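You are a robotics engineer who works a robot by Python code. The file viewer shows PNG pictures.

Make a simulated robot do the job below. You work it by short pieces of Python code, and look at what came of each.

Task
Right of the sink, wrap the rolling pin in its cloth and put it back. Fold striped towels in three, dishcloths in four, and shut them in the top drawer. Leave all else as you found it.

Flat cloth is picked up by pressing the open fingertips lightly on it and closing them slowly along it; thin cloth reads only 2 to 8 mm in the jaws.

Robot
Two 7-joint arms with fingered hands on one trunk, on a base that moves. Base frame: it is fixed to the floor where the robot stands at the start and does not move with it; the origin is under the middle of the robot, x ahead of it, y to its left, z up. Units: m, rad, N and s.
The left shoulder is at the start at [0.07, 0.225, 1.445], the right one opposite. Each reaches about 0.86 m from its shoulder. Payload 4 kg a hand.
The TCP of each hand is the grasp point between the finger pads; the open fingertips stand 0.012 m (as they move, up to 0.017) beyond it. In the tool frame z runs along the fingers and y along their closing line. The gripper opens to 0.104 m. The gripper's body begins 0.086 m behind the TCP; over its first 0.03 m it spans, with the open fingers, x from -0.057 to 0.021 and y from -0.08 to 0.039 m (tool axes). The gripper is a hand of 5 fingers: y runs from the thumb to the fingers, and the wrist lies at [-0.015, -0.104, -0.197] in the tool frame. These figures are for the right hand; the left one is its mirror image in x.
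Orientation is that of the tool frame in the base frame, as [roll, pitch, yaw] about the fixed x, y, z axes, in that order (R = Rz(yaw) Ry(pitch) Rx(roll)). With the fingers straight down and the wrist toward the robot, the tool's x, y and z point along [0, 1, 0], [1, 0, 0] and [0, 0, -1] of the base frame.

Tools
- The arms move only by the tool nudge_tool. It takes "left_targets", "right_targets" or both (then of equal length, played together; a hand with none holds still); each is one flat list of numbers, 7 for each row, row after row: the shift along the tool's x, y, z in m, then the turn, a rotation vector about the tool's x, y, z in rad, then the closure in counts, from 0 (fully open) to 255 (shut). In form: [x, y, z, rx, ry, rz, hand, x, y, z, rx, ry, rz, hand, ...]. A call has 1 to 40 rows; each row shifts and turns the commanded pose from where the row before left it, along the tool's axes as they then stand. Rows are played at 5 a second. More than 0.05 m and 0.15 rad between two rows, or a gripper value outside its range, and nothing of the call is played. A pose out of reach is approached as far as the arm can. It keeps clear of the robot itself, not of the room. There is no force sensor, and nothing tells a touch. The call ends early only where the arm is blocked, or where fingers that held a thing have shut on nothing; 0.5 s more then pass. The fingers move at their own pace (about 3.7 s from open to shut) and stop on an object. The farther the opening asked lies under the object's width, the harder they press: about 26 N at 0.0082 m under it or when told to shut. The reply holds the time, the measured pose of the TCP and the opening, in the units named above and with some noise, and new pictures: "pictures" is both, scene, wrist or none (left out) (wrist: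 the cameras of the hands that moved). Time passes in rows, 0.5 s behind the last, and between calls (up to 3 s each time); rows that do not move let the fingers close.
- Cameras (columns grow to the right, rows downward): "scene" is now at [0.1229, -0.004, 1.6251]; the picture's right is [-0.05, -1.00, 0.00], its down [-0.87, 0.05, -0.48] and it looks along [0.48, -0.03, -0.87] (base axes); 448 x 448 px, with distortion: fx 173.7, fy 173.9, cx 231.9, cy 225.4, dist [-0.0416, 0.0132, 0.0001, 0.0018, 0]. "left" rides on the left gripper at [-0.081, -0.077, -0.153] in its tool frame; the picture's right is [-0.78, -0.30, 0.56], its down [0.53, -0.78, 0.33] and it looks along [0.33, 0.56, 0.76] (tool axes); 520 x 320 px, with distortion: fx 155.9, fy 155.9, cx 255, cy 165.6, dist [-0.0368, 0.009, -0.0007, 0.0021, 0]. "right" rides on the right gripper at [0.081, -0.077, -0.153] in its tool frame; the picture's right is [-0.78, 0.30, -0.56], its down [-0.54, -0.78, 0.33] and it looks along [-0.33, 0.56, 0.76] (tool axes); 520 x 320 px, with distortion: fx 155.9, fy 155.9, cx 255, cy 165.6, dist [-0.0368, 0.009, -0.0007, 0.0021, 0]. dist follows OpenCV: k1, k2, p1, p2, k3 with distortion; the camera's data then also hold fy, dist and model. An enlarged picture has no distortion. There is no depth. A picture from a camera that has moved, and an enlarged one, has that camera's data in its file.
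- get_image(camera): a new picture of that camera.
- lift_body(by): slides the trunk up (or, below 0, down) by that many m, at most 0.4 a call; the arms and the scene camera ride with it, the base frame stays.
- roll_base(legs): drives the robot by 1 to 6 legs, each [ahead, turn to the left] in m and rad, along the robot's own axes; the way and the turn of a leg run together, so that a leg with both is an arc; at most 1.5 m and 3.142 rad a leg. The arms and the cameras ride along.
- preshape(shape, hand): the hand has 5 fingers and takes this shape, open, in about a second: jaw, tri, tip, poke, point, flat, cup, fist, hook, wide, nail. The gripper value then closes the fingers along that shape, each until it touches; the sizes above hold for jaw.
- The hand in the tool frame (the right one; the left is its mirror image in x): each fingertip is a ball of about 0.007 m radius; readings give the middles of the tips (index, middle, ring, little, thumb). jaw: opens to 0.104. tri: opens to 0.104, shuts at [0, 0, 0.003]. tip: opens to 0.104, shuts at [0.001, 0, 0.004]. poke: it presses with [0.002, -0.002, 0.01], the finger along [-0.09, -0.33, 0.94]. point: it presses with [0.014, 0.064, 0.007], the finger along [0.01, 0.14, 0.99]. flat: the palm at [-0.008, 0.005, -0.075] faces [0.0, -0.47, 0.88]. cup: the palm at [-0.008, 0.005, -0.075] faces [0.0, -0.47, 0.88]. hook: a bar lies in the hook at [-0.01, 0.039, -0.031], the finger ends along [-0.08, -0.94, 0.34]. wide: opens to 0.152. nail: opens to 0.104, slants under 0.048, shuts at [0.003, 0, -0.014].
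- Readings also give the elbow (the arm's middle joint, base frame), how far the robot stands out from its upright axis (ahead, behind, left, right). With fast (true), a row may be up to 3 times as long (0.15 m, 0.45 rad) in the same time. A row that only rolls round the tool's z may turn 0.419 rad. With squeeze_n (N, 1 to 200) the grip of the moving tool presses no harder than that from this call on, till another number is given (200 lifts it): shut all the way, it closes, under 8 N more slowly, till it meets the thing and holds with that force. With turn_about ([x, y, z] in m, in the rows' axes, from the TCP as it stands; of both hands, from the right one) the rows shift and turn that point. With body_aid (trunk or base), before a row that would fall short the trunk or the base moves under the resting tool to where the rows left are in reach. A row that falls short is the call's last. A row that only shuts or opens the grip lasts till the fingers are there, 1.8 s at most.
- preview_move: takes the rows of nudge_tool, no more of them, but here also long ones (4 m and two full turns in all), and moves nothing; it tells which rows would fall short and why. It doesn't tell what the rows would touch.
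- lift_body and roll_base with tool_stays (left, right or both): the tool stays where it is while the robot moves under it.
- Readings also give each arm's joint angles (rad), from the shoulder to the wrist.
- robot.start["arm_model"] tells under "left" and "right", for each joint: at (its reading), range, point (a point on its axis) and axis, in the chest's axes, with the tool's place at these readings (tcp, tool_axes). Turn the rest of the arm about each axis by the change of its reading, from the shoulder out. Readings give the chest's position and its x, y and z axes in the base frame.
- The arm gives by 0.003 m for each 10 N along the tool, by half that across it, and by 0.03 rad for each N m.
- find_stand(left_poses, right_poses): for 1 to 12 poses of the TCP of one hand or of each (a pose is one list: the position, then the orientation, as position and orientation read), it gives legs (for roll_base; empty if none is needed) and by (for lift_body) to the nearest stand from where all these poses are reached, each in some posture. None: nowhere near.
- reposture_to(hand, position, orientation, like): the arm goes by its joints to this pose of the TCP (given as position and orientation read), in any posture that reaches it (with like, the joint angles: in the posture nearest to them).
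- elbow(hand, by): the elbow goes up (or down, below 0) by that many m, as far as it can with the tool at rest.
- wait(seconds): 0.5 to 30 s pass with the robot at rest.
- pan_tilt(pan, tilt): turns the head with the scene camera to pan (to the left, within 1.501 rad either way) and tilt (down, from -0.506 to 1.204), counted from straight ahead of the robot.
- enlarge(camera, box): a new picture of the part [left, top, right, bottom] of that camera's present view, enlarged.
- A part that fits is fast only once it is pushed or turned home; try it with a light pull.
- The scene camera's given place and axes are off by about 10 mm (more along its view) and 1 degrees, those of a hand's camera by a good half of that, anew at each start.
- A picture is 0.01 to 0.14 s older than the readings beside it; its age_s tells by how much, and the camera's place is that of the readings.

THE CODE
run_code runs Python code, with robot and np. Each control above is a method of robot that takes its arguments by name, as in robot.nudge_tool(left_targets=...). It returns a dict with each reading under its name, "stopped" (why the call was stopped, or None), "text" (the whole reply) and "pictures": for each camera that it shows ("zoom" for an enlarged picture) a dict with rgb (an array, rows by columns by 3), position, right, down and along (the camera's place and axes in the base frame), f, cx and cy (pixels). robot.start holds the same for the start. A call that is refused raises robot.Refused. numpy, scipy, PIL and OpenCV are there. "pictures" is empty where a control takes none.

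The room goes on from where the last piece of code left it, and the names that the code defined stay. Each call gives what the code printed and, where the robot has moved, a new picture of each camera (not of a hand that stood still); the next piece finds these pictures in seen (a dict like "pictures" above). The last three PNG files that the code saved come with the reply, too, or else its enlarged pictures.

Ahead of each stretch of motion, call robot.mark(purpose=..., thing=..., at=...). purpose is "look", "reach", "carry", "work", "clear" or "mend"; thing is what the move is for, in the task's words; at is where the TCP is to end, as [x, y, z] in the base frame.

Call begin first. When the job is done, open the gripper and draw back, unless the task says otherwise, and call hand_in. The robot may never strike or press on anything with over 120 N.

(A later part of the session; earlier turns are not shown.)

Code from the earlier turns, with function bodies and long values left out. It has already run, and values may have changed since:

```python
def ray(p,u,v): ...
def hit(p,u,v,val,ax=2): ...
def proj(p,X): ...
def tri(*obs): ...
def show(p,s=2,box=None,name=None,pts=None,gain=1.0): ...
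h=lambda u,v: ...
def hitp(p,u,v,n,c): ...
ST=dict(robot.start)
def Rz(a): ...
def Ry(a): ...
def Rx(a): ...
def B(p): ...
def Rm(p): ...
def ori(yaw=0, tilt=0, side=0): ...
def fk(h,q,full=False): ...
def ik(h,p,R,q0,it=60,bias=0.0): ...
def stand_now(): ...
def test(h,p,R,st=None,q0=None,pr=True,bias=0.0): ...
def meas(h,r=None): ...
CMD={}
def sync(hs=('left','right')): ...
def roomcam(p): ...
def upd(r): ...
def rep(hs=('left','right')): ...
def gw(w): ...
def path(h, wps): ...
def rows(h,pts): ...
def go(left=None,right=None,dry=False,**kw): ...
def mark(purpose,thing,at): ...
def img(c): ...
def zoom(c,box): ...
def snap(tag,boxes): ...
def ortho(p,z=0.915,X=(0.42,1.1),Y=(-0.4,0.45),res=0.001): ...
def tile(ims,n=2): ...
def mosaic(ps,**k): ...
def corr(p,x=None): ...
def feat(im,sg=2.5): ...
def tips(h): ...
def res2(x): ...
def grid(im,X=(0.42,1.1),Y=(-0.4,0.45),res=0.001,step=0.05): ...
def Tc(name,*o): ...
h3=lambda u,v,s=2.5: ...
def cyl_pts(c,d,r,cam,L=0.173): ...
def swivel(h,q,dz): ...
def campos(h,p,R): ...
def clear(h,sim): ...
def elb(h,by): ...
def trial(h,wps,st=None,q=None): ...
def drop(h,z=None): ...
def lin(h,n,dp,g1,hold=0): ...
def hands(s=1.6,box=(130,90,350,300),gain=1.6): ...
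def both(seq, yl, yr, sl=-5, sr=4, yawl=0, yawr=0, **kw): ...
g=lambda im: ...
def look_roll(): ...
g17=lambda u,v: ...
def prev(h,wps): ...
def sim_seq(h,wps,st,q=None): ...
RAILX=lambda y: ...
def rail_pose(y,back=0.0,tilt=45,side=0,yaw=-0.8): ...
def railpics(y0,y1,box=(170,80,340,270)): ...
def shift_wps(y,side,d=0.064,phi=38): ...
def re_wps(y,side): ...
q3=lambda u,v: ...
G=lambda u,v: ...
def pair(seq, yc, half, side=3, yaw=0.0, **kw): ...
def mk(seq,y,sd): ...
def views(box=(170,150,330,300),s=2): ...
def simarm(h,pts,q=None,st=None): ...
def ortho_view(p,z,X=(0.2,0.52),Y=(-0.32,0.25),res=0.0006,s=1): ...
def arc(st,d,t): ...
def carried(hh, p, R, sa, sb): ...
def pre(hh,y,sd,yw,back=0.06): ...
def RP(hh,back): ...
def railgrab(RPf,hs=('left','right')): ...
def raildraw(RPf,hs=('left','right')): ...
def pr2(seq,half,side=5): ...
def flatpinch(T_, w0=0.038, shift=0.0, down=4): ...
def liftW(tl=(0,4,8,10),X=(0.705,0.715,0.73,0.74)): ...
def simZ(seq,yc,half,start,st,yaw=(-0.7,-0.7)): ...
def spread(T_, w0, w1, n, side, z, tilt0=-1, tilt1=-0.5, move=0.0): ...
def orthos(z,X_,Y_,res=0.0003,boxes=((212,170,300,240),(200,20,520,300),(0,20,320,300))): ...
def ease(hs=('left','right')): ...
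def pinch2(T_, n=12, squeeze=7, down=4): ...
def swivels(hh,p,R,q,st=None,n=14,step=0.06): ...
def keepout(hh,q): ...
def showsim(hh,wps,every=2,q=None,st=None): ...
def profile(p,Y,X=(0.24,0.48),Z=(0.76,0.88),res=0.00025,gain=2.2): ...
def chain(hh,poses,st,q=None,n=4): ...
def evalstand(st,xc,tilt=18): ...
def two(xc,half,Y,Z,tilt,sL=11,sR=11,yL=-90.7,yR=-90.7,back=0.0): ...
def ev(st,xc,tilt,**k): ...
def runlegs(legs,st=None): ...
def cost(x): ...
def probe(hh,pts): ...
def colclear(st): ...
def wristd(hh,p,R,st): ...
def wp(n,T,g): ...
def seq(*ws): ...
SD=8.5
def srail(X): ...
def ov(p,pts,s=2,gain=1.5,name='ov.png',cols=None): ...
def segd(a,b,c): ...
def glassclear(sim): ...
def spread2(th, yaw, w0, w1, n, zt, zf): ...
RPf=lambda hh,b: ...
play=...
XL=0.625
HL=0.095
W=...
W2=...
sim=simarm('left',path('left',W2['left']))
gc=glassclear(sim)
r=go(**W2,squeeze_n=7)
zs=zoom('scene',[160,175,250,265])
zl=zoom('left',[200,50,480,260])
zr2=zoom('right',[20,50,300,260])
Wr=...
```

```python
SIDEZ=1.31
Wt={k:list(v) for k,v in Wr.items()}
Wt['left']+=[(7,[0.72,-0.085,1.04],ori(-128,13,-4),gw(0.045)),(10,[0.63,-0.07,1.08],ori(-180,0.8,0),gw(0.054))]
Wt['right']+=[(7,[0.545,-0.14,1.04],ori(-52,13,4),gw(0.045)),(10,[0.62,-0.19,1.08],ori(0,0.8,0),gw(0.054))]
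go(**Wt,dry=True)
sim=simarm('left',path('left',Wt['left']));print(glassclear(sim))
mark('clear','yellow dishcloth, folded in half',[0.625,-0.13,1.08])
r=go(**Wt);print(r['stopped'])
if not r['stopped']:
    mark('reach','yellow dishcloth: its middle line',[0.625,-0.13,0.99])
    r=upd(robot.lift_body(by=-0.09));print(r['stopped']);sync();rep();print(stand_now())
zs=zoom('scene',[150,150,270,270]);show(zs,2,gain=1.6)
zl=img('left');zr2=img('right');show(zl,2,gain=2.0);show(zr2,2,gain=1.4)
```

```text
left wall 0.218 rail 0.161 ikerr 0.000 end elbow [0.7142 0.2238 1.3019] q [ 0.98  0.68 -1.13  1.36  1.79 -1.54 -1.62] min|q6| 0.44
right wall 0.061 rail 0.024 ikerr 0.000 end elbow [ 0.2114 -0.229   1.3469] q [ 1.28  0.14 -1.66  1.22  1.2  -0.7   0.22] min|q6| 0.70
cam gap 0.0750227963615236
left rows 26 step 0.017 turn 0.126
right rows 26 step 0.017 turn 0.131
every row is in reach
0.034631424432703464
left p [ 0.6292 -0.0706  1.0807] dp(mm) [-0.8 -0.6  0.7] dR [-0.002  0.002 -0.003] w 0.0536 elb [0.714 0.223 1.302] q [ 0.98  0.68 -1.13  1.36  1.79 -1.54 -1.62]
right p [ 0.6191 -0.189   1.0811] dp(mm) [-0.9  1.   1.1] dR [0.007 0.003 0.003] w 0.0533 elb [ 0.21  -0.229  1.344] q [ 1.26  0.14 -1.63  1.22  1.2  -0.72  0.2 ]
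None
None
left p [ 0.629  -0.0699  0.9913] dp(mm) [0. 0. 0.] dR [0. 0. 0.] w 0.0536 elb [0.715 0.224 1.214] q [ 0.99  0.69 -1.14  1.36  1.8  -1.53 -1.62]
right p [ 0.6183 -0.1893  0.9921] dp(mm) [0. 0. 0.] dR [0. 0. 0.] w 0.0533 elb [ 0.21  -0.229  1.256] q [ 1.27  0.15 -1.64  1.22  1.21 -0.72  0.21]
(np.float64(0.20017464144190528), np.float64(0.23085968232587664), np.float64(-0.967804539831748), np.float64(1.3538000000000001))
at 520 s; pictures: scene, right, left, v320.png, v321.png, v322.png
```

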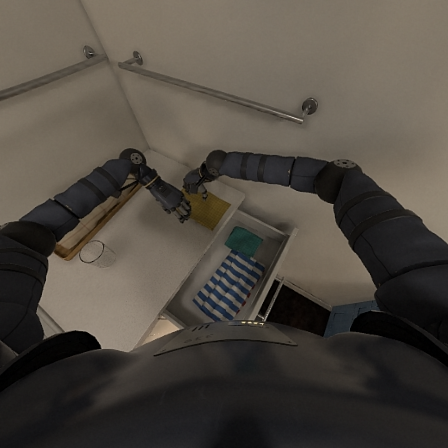

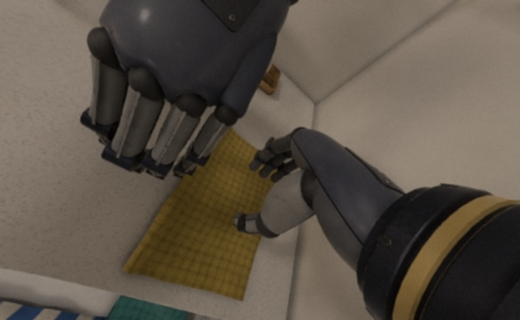

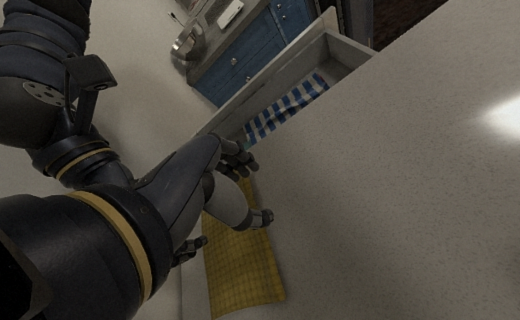

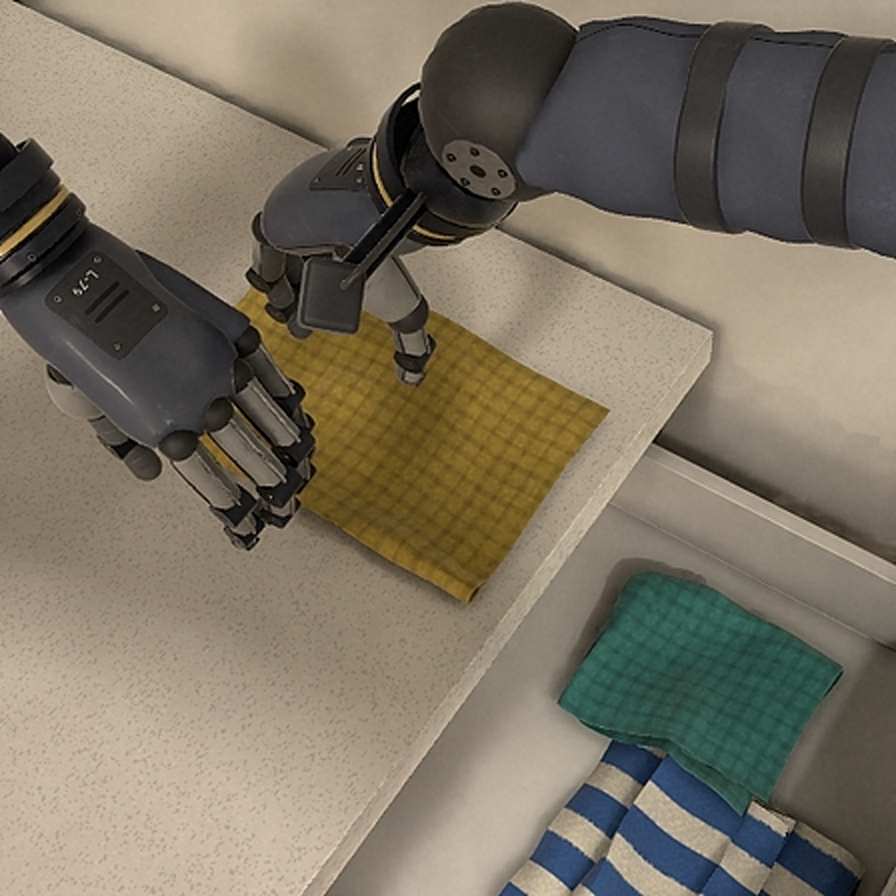

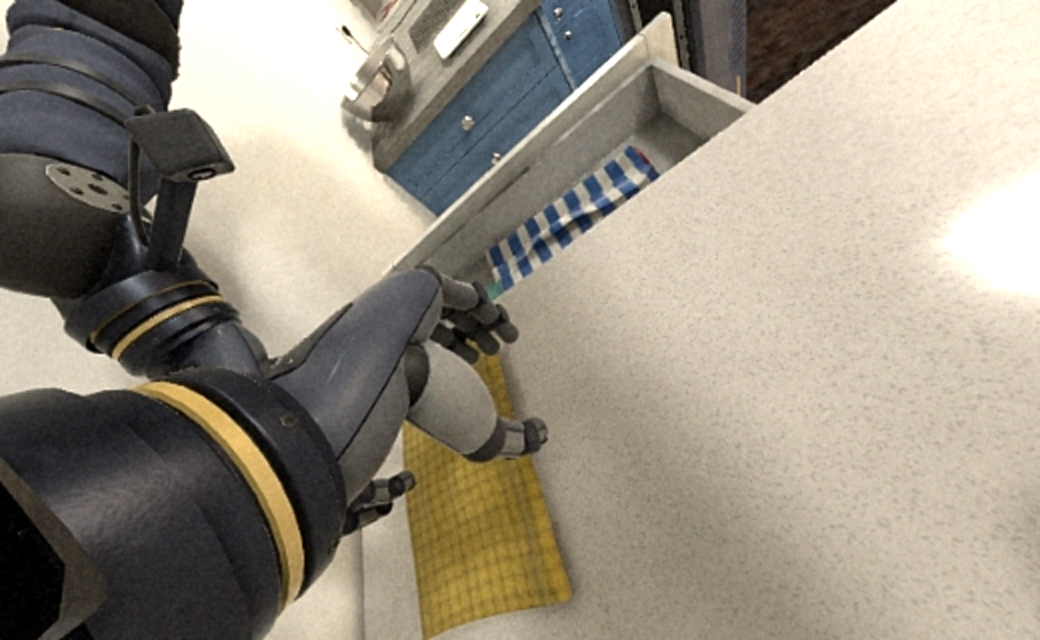

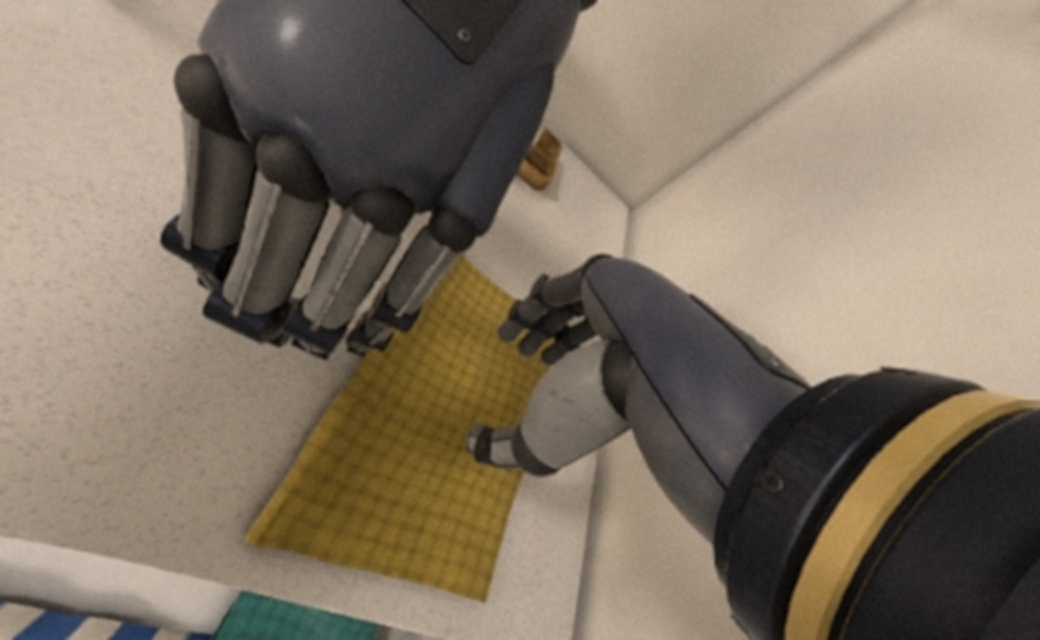

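```python
A=Tc('near fold',(zs,*h(471,602)),(zr2,*h(247,542)))
C=Tc('near hem',(zs,*h(610,410)),(zr2,*h(486,602)))
Bq=Tc('far fold',(zl,*h(570,598)),(zr2,*h(462,256)))
print(hit(corr(zl),*h(570,598),0.918,2))
D=hit(corr(zl),*h(425,638),0.914,2);print('far hem',D, hit(corr(zr2),*h(486,602),0.914,2))
za=zoom('right',[110,250,260,315]);show(za,2,gain=1.8)
zb=zoom('scene',[200,195,240,235]);show(zb,2,gain=1.8)
orthos(0.915,(0.46,0.80),(-0.36,-0.06),0.0005)
```

```text
near fold [ 0.5033 -0.1187  0.9183] [0.0009, 0.0009]
near hem [ 0.5068 -0.2717  0.9111] [0.0008, 0.0008]
far fold [ 0.7556 -0.1366  0.9047] [0.007, 0.007]
[ 0.7501 -0.1218  0.918 ]
far hem [ 0.7511 -0.2703  0.914 ] [ 0.5072 -0.2687  0.914 ]
at 520 s; pictures: v323.png, v324.png
```

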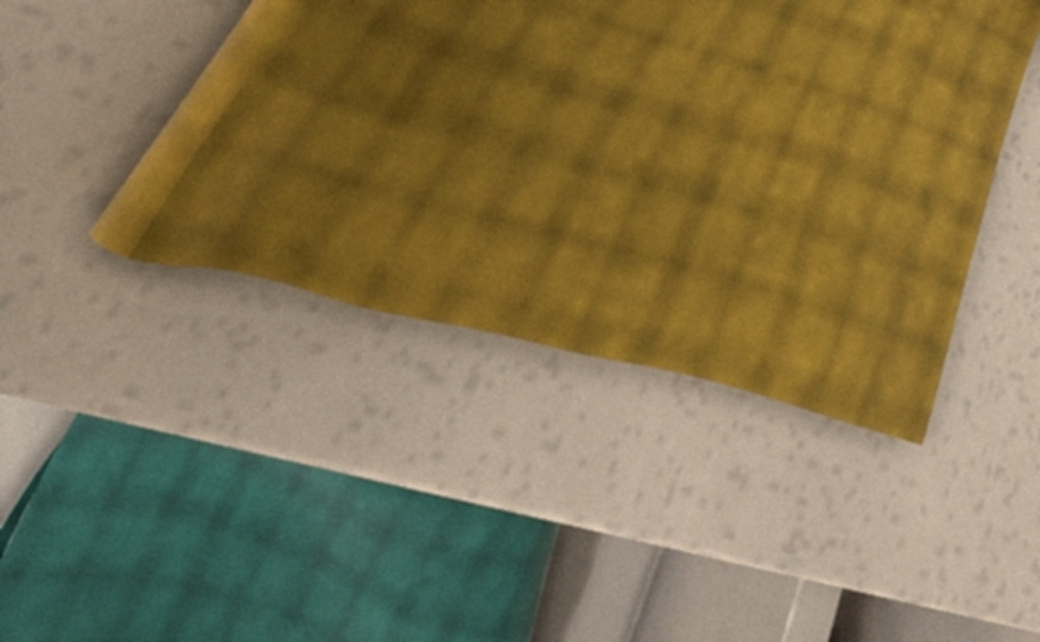

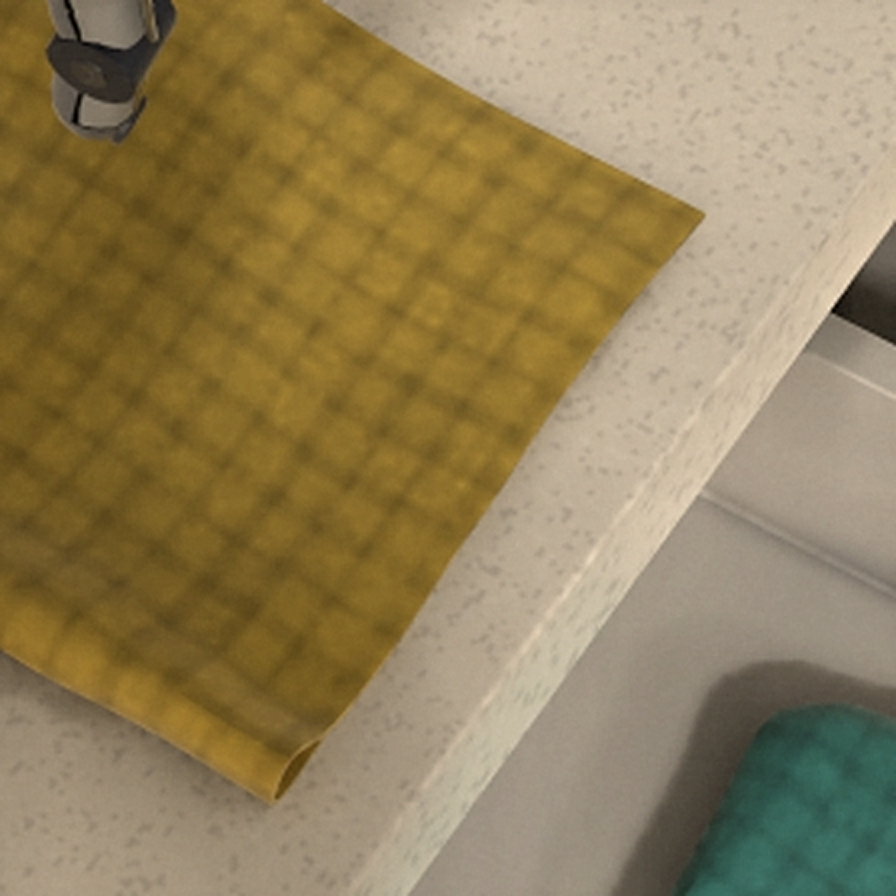

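```python
PL=np.array([0.620,-0.141,0.9226]);PRr=np.array([0.629,-0.239,0.9226]);RL=ori(-180,0.3,0);RR=ori(0,0.3,0)
W=dict(left=[(5,PL+[0,0.003,0.03],RL,gw(0.054))],right=[(5,PRr+[0,0.001,0.03],RR,gw(0.054))])
go(left=W['left']+[(3,PL,RL,gw(0.054))],right=W['right']+[(3,PRr,RR,gw(0.054))],dry=True)
P={hh:path(hh,W[hh]+[(4,p_,R_,gw(0.054))]) for hh,p_,R_ in(('left',PL,RL),('right',PRr,RR))}
ws=list(np.linspace(0.054,0,16)[1:])
for hh,p_,R_ in(('left',PL,RL),('right',PRr,RR)):
    P[hh]+=[(p_,R_,gw(0.054))]+[(p_,R_,255. if w<1e-6 else gw(w)) for w in ws]+[(p_,R_,255.)]*2
mark('reach','yellow dishcloth: its middle line',[0.625,-0.19,0.9226])
r=play(P,squeeze_n=7);print(r['stopped']);print(tips('left'),tips('right'))
zs=zoom('scene',[160,160,260,260]);show(zs,2,gain=1.6)
zl=zoom('left',[130,150,330,320]);zr2=zoom('right',[100,140,330,320]);show(zl,2,gain=2.0);show(zr2,2,gain=1.4)
```

```text
left wall 0.155 rail 0.160 ikerr 0.000 end elbow [0.6655 0.1395 1.1944] q [ 1.01  0.38 -1.2   0.89  1.73 -1.49 -1.81] min|q6| 1.49
right wall 0.057 rail 0.056 ikerr 0.000 end elbow [ 0.2351 -0.1959  1.2188] q [ 1.15  0.02 -1.59  0.81  1.42 -0.62 -0.22] min|q6| 0.62
cam gap 0.17633941006701342
left rows 8 step 0.022 turn 0.003
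right rows 8 step 0.017 turn 0.003
every row is in reach
left p [ 0.62   -0.1415  0.9224] dp(mm) [ 0.  -0.5 -0.2] dR [ 0.004 -0.004 -0.003] w 0.0127 elb [0.663 0.137 1.193] q [ 1.01  0.38 -1.18  0.88  1.71 -1.5  -1.81]
right p [ 0.6293 -0.2395  0.9234] dp(mm) [ 0.3 -0.5  0.8] dR [-0.005 -0.003  0.001] w 0.0143 elb [ 0.234 -0.196  1.217] q [ 1.14  0.03 -1.57  0.82  1.39 -0.62 -0.22]
None
[[ 0.61   -0.1354  0.9191]
 [ 0.6078 -0.1524  0.9192]
 [ 0.6113 -0.1697  0.9216]
 [ 0.6097 -0.1843  0.9343]
 [ 0.6268 -0.1407  0.9211]] [[ 0.6446 -0.233   0.9192]
 [ 0.6442 -0.2507  0.9206]
 [ 0.6397 -0.2677  0.9233]
 [ 0.6411 -0.2819  0.9359]
 [ 0.6207 -0.2385  0.921 ]]
at 526 s; pictures: scene, right, left, v326.png, v327.png, v328.png
```

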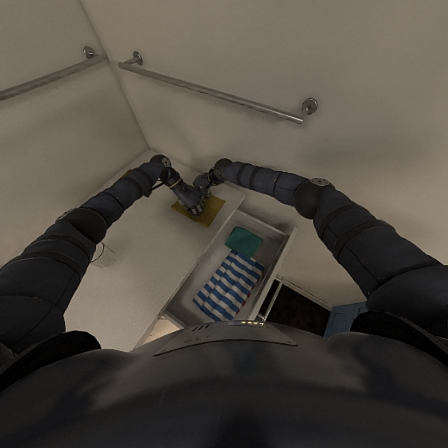

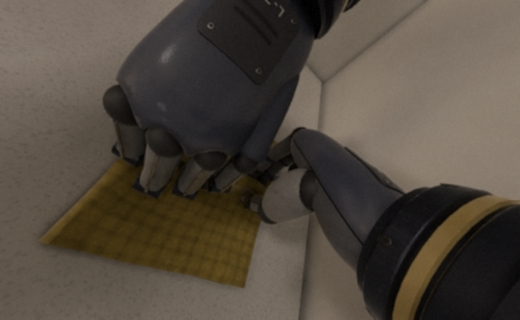

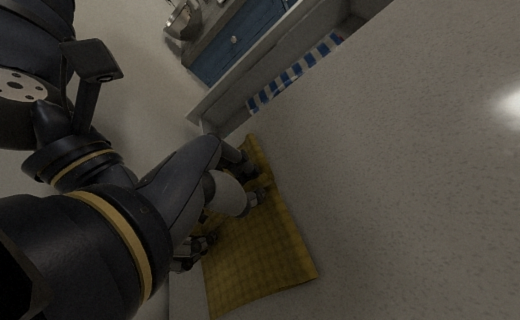

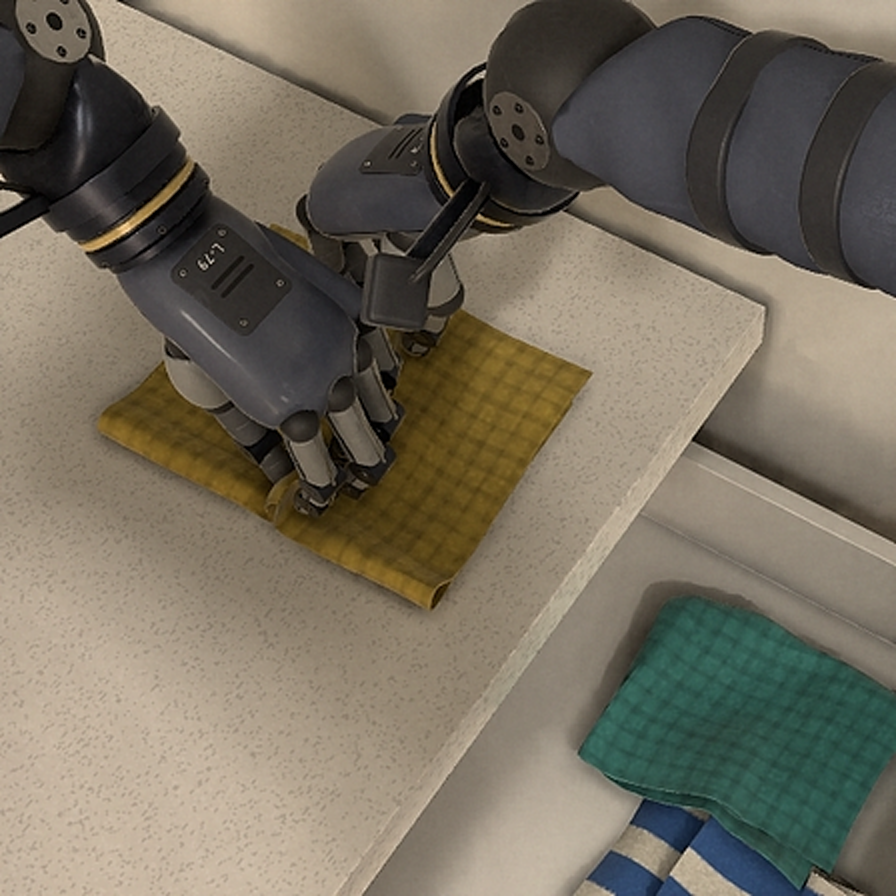

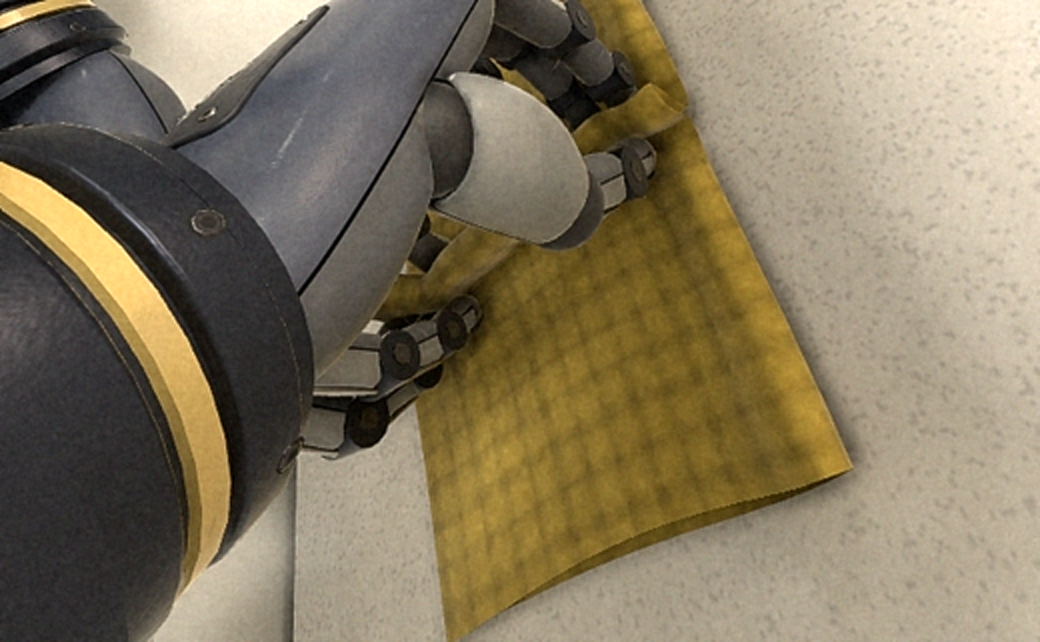

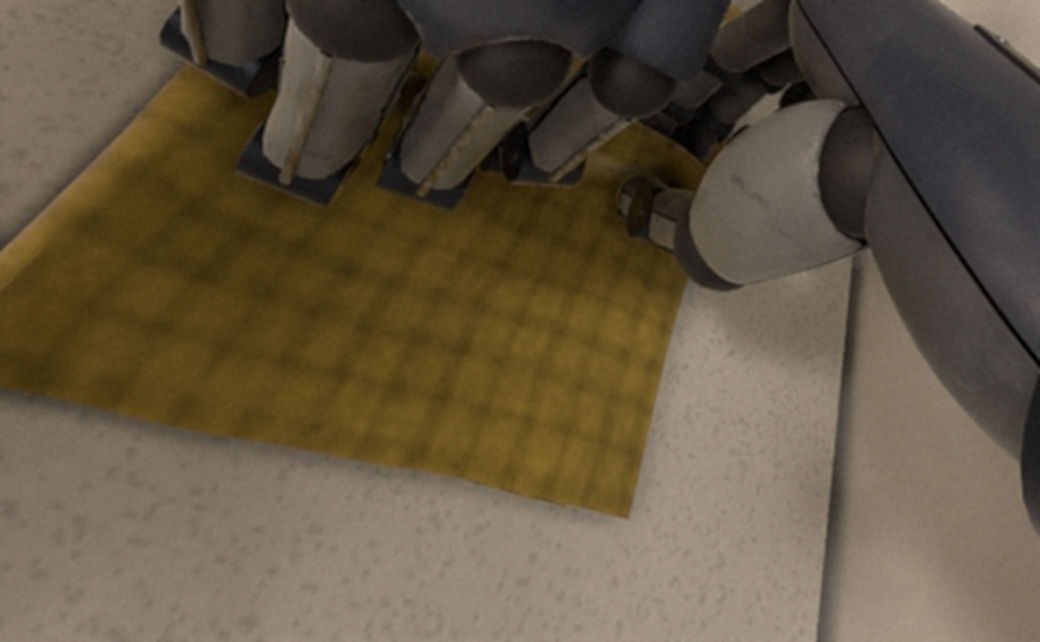

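```python
for nm,uv,z_ in [('near fold',(431,610),0.918),('near hem',(593,373),0.914),('far fold',(97,425),0.918),('far hem',(272,225),0.914)]: print(nm,hit(corr(zs),*h(*uv),z_,2))
print('far fold',hit(corr(zl),*h(853,467),0.918,2),'far hem',hit(corr(zl),*h(448,642),0.914,2),'near hem',hit(corr(zr2),*h(628,518),0.914,2))
print('ridge end',Tc('r',(zs,*h(272,500)),(zl,*h(652,86))))
```

```text
near fold [ 0.5262 -0.1191  0.918 ]
near hem [ 0.5357 -0.2734  0.914 ]
far fold [ 0.7248 -0.1191  0.918 ]
far hem [ 0.7339 -0.2679  0.914 ]
far fold [ 0.7224 -0.1151  0.918 ] far hem [ 0.7335 -0.2661  0.914 ] near hem [ 0.537  -0.2714  0.914 ]
r [ 0.6135 -0.1196  0.9374] [0.0015, 0.0015]
ridge end [ 0.6135 -0.1196  0.9374]
at 526 s; pictures: none, as the robot has not moved
```

```python
mark('work','yellow dishcloth: lift it by its middle line',[0.624,-0.18,1.06])
ease()
def duo(n,X,Yc,Z,t=0.0,g=255.,sp=0.099):
    # t>0: both hands lean toward the robot
    return {'left':(n,[X+0.001,Yc+sp/2,Z],ori(-180,-t,0),g),'right':(n,[X-0.001,Yc-sp/2,Z],ori(0,t,0),g)}
W=seq(duo(5,0.625,-0.19,0.965),duo(5,0.624,-0.188,1.035),duo(3,0.618,-0.17,1.062))
go(**W,dry=True)
r=go(**W,squeeze_n=7);print(r['stopped'])
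zs=zoom('scene',[160,150,260,250]);show(zs,2,gain=1.6)
zl=zoom('left',[130,130,330,320]);zr2=zoom('right',[100,140,330,320]);show(zl,2,gain=2.0);show(zr2,2,gain=1.4)
```

```text
left p [ 0.6203 -0.1416  0.9275] dp(mm) [ 0.3 -0.6 -1.1] dR [ 0.004 -0.004 -0.003] w 0.0102 elb [0.666 0.139 1.194] q [ 1.01  0.39 -1.18  0.9   1.71 -1.5  -1.8 ]
right p [ 0.63   -0.2392  0.9281] dp(mm) [ 1.  -0.2 -0.5] dR [-0.005 -0.001  0.001] w 0.0112 elb [ 0.234 -0.198  1.219] q [ 1.15  0.03 -1.57  0.83  1.38 -0.64 -0.2 ]
left wall 0.155 rail 0.108 ikerr 0.000 end elbow [0.7084 0.1742 1.2388] q [ 1.13  0.56 -1.1   1.28  1.8  -1.64 -1.51] min|q6| 1.50
right wall 0.053 rail 0.012 ikerr 0.000 end elbow [ 0.2036 -0.2427  1.2899] q [ 1.37  0.18 -1.56  1.24  1.32 -0.84  0.12] min|q6| 0.64
cam gap 0.17715209582937977
left rows 13 step 0.016 turn 0.002
right rows 13 step 0.016 turn 0.002
every row is in reach
left p [ 0.6192 -0.1208  1.0611] dp(mm) [ 0.2 -0.3 -0.9] dR [ 0.004  0.002 -0.003] w 0.0056 elb [0.708 0.173 1.24 ] q [ 1.13  0.56 -1.11  1.28  1.81 -1.64 -1.51]
right p [ 0.6178 -0.2197  1.0614] dp(mm) [ 0.8 -0.2 -0.6] dR [-0.003  0.004  0.   ] w 0.0077 elb [ 0.206 -0.243  1.295] q [ 1.39  0.18 -1.59  1.23  1.34 -0.83  0.13]
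None
at 532 s; pictures: scene, right, left, v329.png, v330.png, v331.png
```

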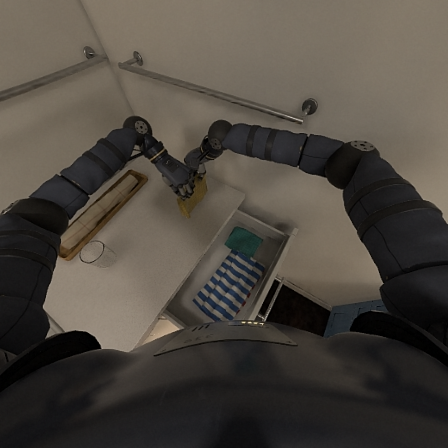

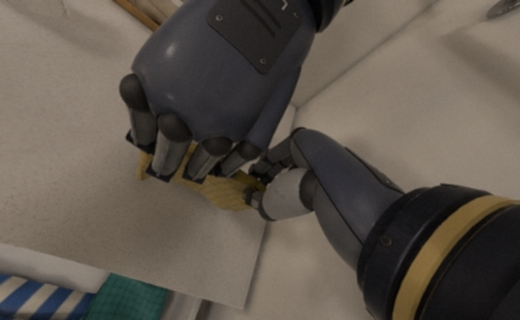

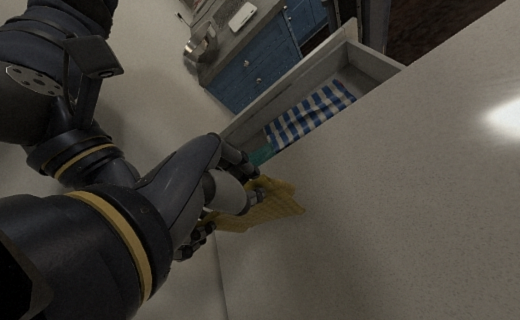

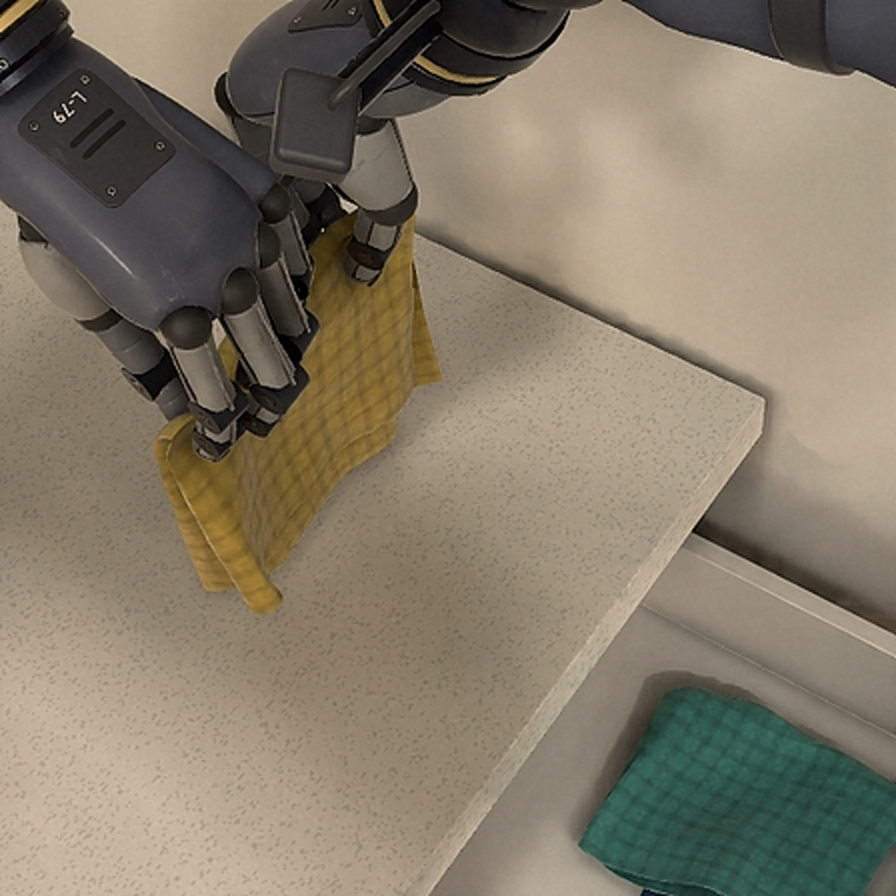

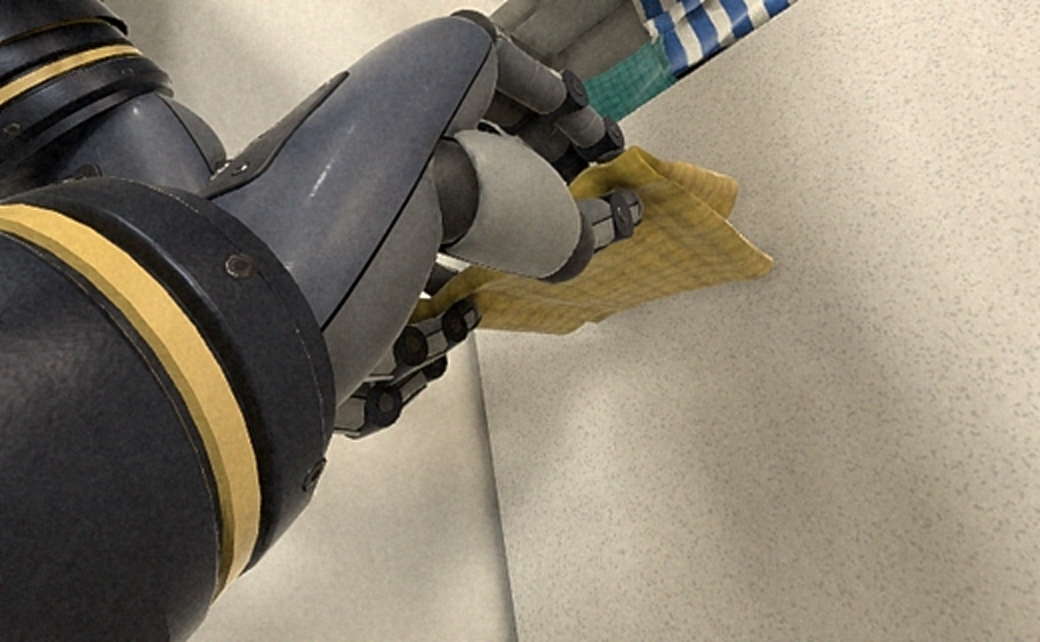

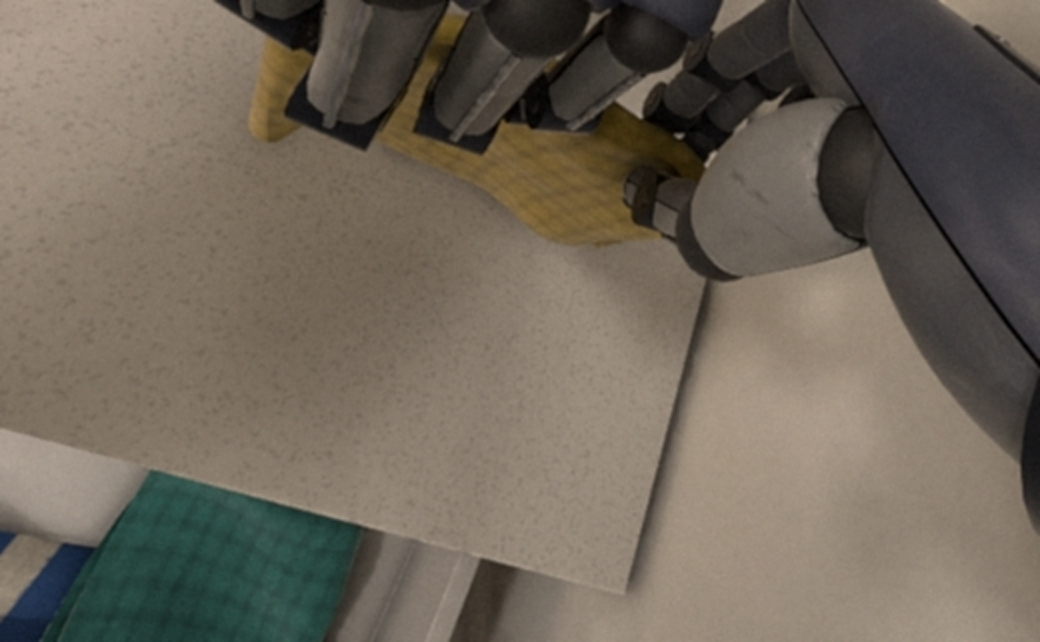

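```python
YC=-0.015
W=seq(duo(4,0.55,-0.10,1.062),duo(6,0.41,-0.035,1.055),duo(7,0.275,YC,0.965),duo(3,0.258,YC,0.925))
W2=seq(duo(3,0.275,YC,0.895),duo(3,0.305,YC,0.872),duo(5,0.357,YC,0.828),duo(4,0.385,YC,0.808,3))
Wall={hh:W[hh]+W2[hh] for hh in W}
go(**Wall,dry=True)
for hh in W:
    sim=simarm(hh,path(hh,Wall[hh]))
    for s_ in sim[::4]: print(hh,s_[3].round(3),s_[2][3].round(3),s_[0].round(2),round(s_[1],3))
    print(glassclear(sim))
```

```text
left wall 0.184 rail 0.123 ikerr 0.000 end elbow [0.6544 0.2515 1.1214] q [ 0.63  0.57 -1.54  1.72  1.25 -0.93 -1.15] min|q6| 0.93
right wall 0.018 rail 0.011 ikerr 0.000 end elbow [ 0.0262 -0.2077  1.1438] q [ 0.76  0.59 -1.82  1.78  0.06 -0.6   0.95] min|q6| 0.60
cam gap 0.1847597244894266
left rows 35 step 0.032 turn 0.018
right rows 35 step 0.032 turn 0.018
every row is in reach
left [ 0.612 -0.112  1.062] [0.712 0.183 1.238] [ 1.12  0.59 -1.11  1.34  1.81 -1.62 -1.48] 0.0
left [ 0.53  -0.037  1.062] [0.724 0.244 1.224] [ 0.99  0.76 -1.11  1.84  1.79 -1.47 -1.21] 0.0
left [0.433 0.008 1.057] [0.715 0.244 1.205] [ 0.92  0.73 -1.18  2.14  1.64 -1.35 -0.91] 0.0
left [0.343 0.027 1.027] [0.681 0.209 1.166] [ 0.85  0.56 -1.32  2.23  1.37 -1.27 -0.66] 0.0
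left [0.276 0.034 0.965] [0.635 0.194 1.122] [ 0.72  0.41 -1.47  2.14  1.12 -1.2  -0.59] 0.0
left [0.262 0.034 0.914] [0.618 0.202 1.105] [ 0.65  0.38 -1.54  2.01  1.04 -1.11 -0.66] 0.0
left [0.295 0.034 0.88 ] [0.633 0.223 1.109] [ 0.63  0.45 -1.54  1.94  1.1  -1.03 -0.82] 0.0
left [0.339 0.034 0.844] [0.647 0.242 1.116] [ 0.63  0.53 -1.54  1.83  1.21 -0.96 -1.01] 0.0
left [0.376 0.034 0.815] [0.653 0.251 1.121] [ 0.62  0.57 -1.54  1.74  1.27 -0.93 -1.15] 0.0
0.09065374332099178
right [ 0.61  -0.211  1.062] [ 0.198 -0.247  1.295] [ 1.39  0.21 -1.59  1.29  1.31 -0.83  0.18] 0.0
right [ 0.528 -0.136  1.062] [ 0.139 -0.269  1.295] [ 1.38  0.4  -1.65  1.8   1.02 -0.9   0.59] 0.0
right [ 0.431 -0.091  1.057] [ 0.07  -0.278  1.285] [ 1.33  0.6  -1.68  2.2   0.81 -1.    0.8 ] 0.0
right [ 0.341 -0.072  1.027] [-0.013 -0.266  1.268] [ 1.21  0.84 -1.77  2.43  0.58 -0.99  0.85] 0.0
right [ 0.274 -0.064  0.965] [-0.084 -0.236  1.25 ] [ 1.    1.03 -1.88  2.45  0.27 -0.83  0.83] 0.0
right [ 0.26  -0.064  0.914] [-0.092 -0.224  1.231] [ 0.88  1.03 -1.91  2.32  0.11 -0.73  0.87] 0.0
right [ 0.293 -0.064  0.88 ] [-0.054 -0.227  1.202] [ 0.84  0.89 -1.88  2.18  0.1  -0.72  0.9 ] 0.0
right [ 0.337 -0.064  0.844] [-0.009 -0.224  1.173] [ 0.82  0.73 -1.86  2.    0.12 -0.7   0.92] 0.0
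right [ 0.374 -0.064  0.815] [ 0.023 -0.213  1.151] [ 0.78  0.61 -1.84  1.83  0.1  -0.63  0.93] 0.0
0.4542801950855648
at 533 s; pictures: scene
```

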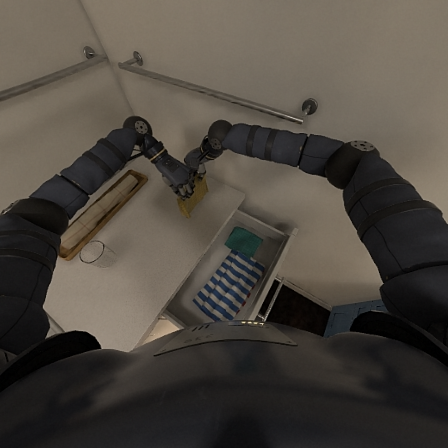

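```python
sw=swivels('right',*CMD['right'],ST['right_joint angles'],n=9,step=0.12)
for k,e_,q_,err in sw:
    if e_[2]<1.27 and err<0.002:
        sim=simarm('right',path('right',Wall['right']),q=q_)
        print(k,e_,q_,'minY %.3f'%min(s_[2][3][1] for s_ in sim),'max q4 %.2f'%max(s_[0][3] for s_ in sim),'max q6 %.2f'%max(abs(s_[0][5]) for s_ in sim),np.round(clear('right',sim),3),sim[22][2][3].round(2))
```

```text
1 [ 0.202 -0.237  1.267] [ 1.29  0.18 -1.43  1.24  1.23 -0.92  0.09] minY -0.267 max q4 2.47 max q6 1.11 [0.029 0.023 0.   ] [-0.09 -0.21  1.2 ]
2 [ 0.203 -0.227  1.24 ] [ 1.2   0.16 -1.27  1.24  1.12 -1.01  0.04] minY -0.250 max q4 2.47 max q6 1.20 [0.046 0.033 0.   ] [-0.11 -0.19  1.18]
3 [ 0.206 -0.213  1.214] [ 1.1   0.12 -1.11  1.24  1.01 -1.1  -0.02] minY -0.227 max q4 2.47 max q6 1.31 [0.069 0.033 0.   ] [-0.12 -0.16  1.17]
4 [ 0.212 -0.196  1.192] [ 1.02  0.07 -0.96  1.24  0.89 -1.19 -0.08] minY -0.209 max q4 2.47 max q6 1.38 [0.085 0.033 0.   ] [-0.13 -0.14  1.15]
5 [ 0.22  -0.175  1.172] [ 0.94  0.01 -0.81  1.24  0.78 -1.27 -0.16] minY -0.208 max q4 2.47 max q6 1.38 [0.085 0.033 0.   ] [-0.13 -0.14  1.15]
6 [ 0.231 -0.152  1.157] [ 0.88 -0.06 -0.67  1.24  0.66 -1.34 -0.24] minY -0.209 max q4 2.47 max q6 1.38 [0.085 0.033 0.   ] [-0.13 -0.14  1.15]
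7 [ 0.244 -0.127  1.146] [ 0.82 -0.15 -0.53  1.24  0.53 -1.4  -0.33] minY -0.209 max q4 2.47 max q6 1.38 [0.085 0.033 0.   ] [-0.13 -0.14  1.15]
8 [ 0.259 -0.101  1.14 ] [ 0.77 -0.24 -0.39  1.24  0.4  -1.44 -0.43] minY -0.208 max q4 2.47 max q6 1.39 [0.085 0.033 0.   ] [-0.13 -0.14  1.15]
9 [ 0.274 -0.076  1.139] [ 0.74 -0.33 -0.25  1.24  0.27 -1.48 -0.53] minY -0.208 max q4 2.47 max q6 1.39 [0.085 0.033 0.   ] [-0.13 -0.14  1.15]
at 533 s; pictures: none, as the robot has not moved
```

```python
YC=-0.022
mark('carry','yellow dishcloth to the top drawer',[0.258,YC,0.925])
elb('right',-0.085)
W=seq(duo(4,0.55,-0.11,1.06),duo(5,0.43,-0.06,1.048),duo(7,0.295,YC-0.003,0.962),duo(4,0.26,YC,0.925))
sim=simarm('right',path('right',W['right']));my=min(s_[2][3][1] for s_ in sim);print(my,max(s_[0][3] for s_ in sim))
go(**W,dry=True)
assert my>-0.25
r=go(**W,squeeze_n=7);print(r['stopped'])
zl=zoom('left',[130,130,370,320]);zr2=zoom('right',[60,120,330,320]);show(zl,2,gain=2.0);show(zr2,2,gain=1.4)
```

```text
right p [ 0.6178 -0.2195  1.0613] dp(mm) [ 0.8 -0.  -0.7] dR [-0.004  0.004  0.001] w 0.0077 elb [ 0.207 -0.212  1.215] q [ 1.11  0.12 -1.12  1.23  1.01 -1.11 -0.02]
-0.22982849261445157 2.3923374154460233
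left wall 0.183 rail 0.122 ikerr 0.000 end elbow [0.6162 0.1953 1.1052] q [ 0.66  0.36 -1.51  2.02  1.06 -1.14 -0.65] min|q6| 1.14
right wall 0.066 rail 0.032 ikerr 0.000 end elbow [-0.137  -0.1687  1.1904] q [ 0.36  1.06 -1.28  2.35  0.36 -0.8   0.44] min|q6| 0.80
cam gap 0.18476200908195378
left rows 20 step 0.030 turn 0.000
right rows 20 step 0.030 turn 0.000
every row is in reach
left p [0.2607 0.0269 0.9241] dp(mm) [-0.3 -0.6 -0.9] dR [ 0.004  0.002 -0.003] w 0.0056 elb [0.618 0.192 1.107] q [ 0.68  0.36 -1.52  2.02  1.07 -1.14 -0.65]
right p [ 0.2592 -0.0716  0.9247] dp(mm) [ 0.2 -0.1 -0.3] dR [-0.004  0.002  0.001] w 0.0077 elb [-0.137 -0.168  1.188] q [ 0.35  1.06 -1.27  2.35  0.36 -0.81  0.43]
None
at 539 s; pictures: scene, right, left, v332.png, v333.png
```

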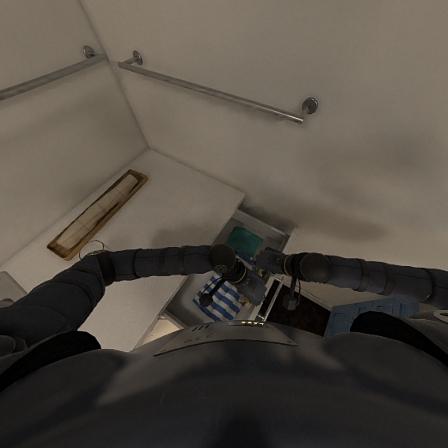

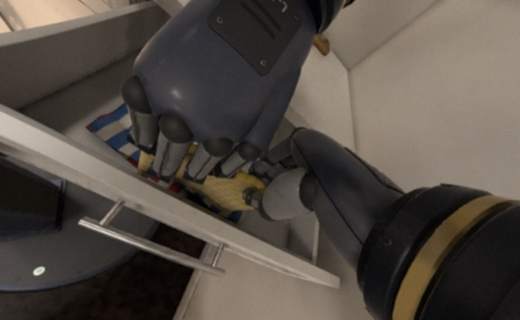

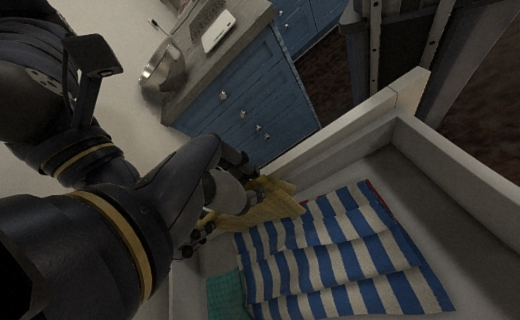

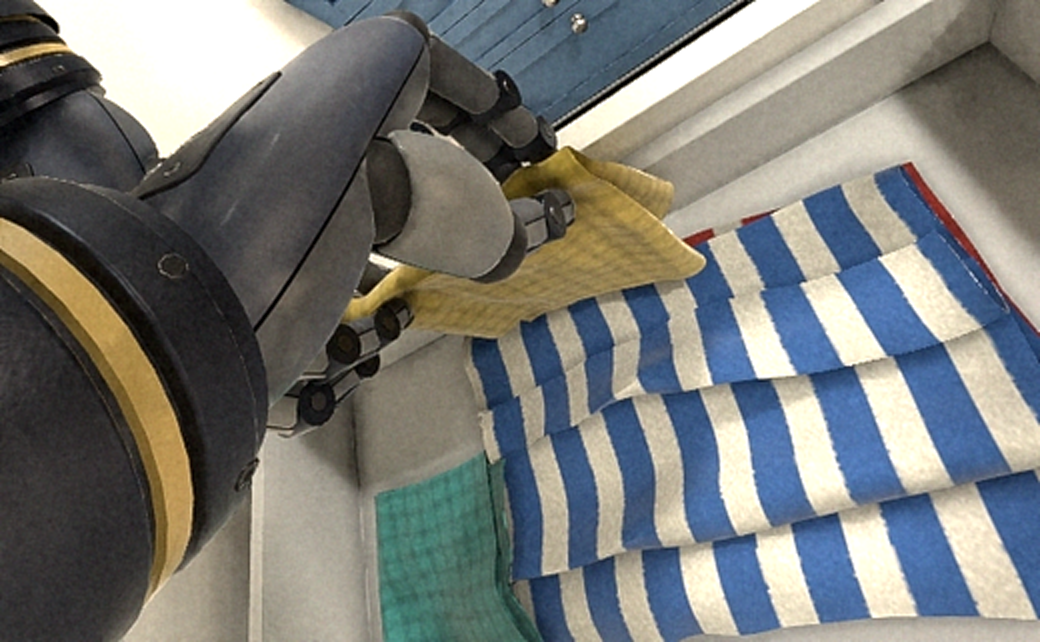

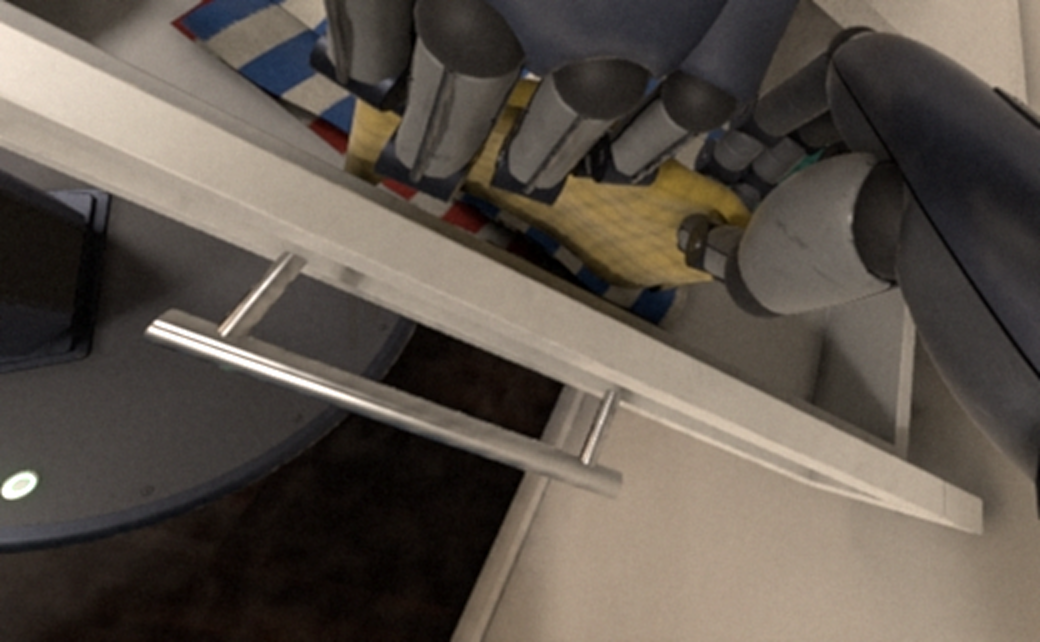

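```python
W2=seq(duo(3,0.266,YC,0.899),duo(3,0.290,YC,0.882),duo(4,0.325,YC,0.855))
mark('work','yellow dishcloth: lay it folded in four in the drawer',[0.385,YC,0.81])
r=go(**W2,squeeze_n=7);print(r['stopped'])
zl=zoom('left',[160,130,370,300]);zr2=zoom('right',[60,120,330,320]);show(zl,2,gain=2.0);show(zr2,2,gain=1.4)
```

```text
left p [0.326  0.0269 0.8535] dp(mm) [-0.  -0.6 -1.5] dR [ 0.004  0.002 -0.003] w 0.0056 elb [0.641 0.231 1.114] q [ 0.64  0.49 -1.53  1.84  1.2  -0.99 -0.97]
right p [ 0.3242 -0.072   0.8544] dp(mm) [ 0.2 -0.5 -0.6] dR [-0.004  0.004  0.001] w 0.0077 elb [-0.072 -0.16   1.128] q [ 0.38  0.79 -1.32  2.04  0.32 -0.77  0.4 ]
None
at 541 s; pictures: scene, right, left, v334.png, v335.png
```

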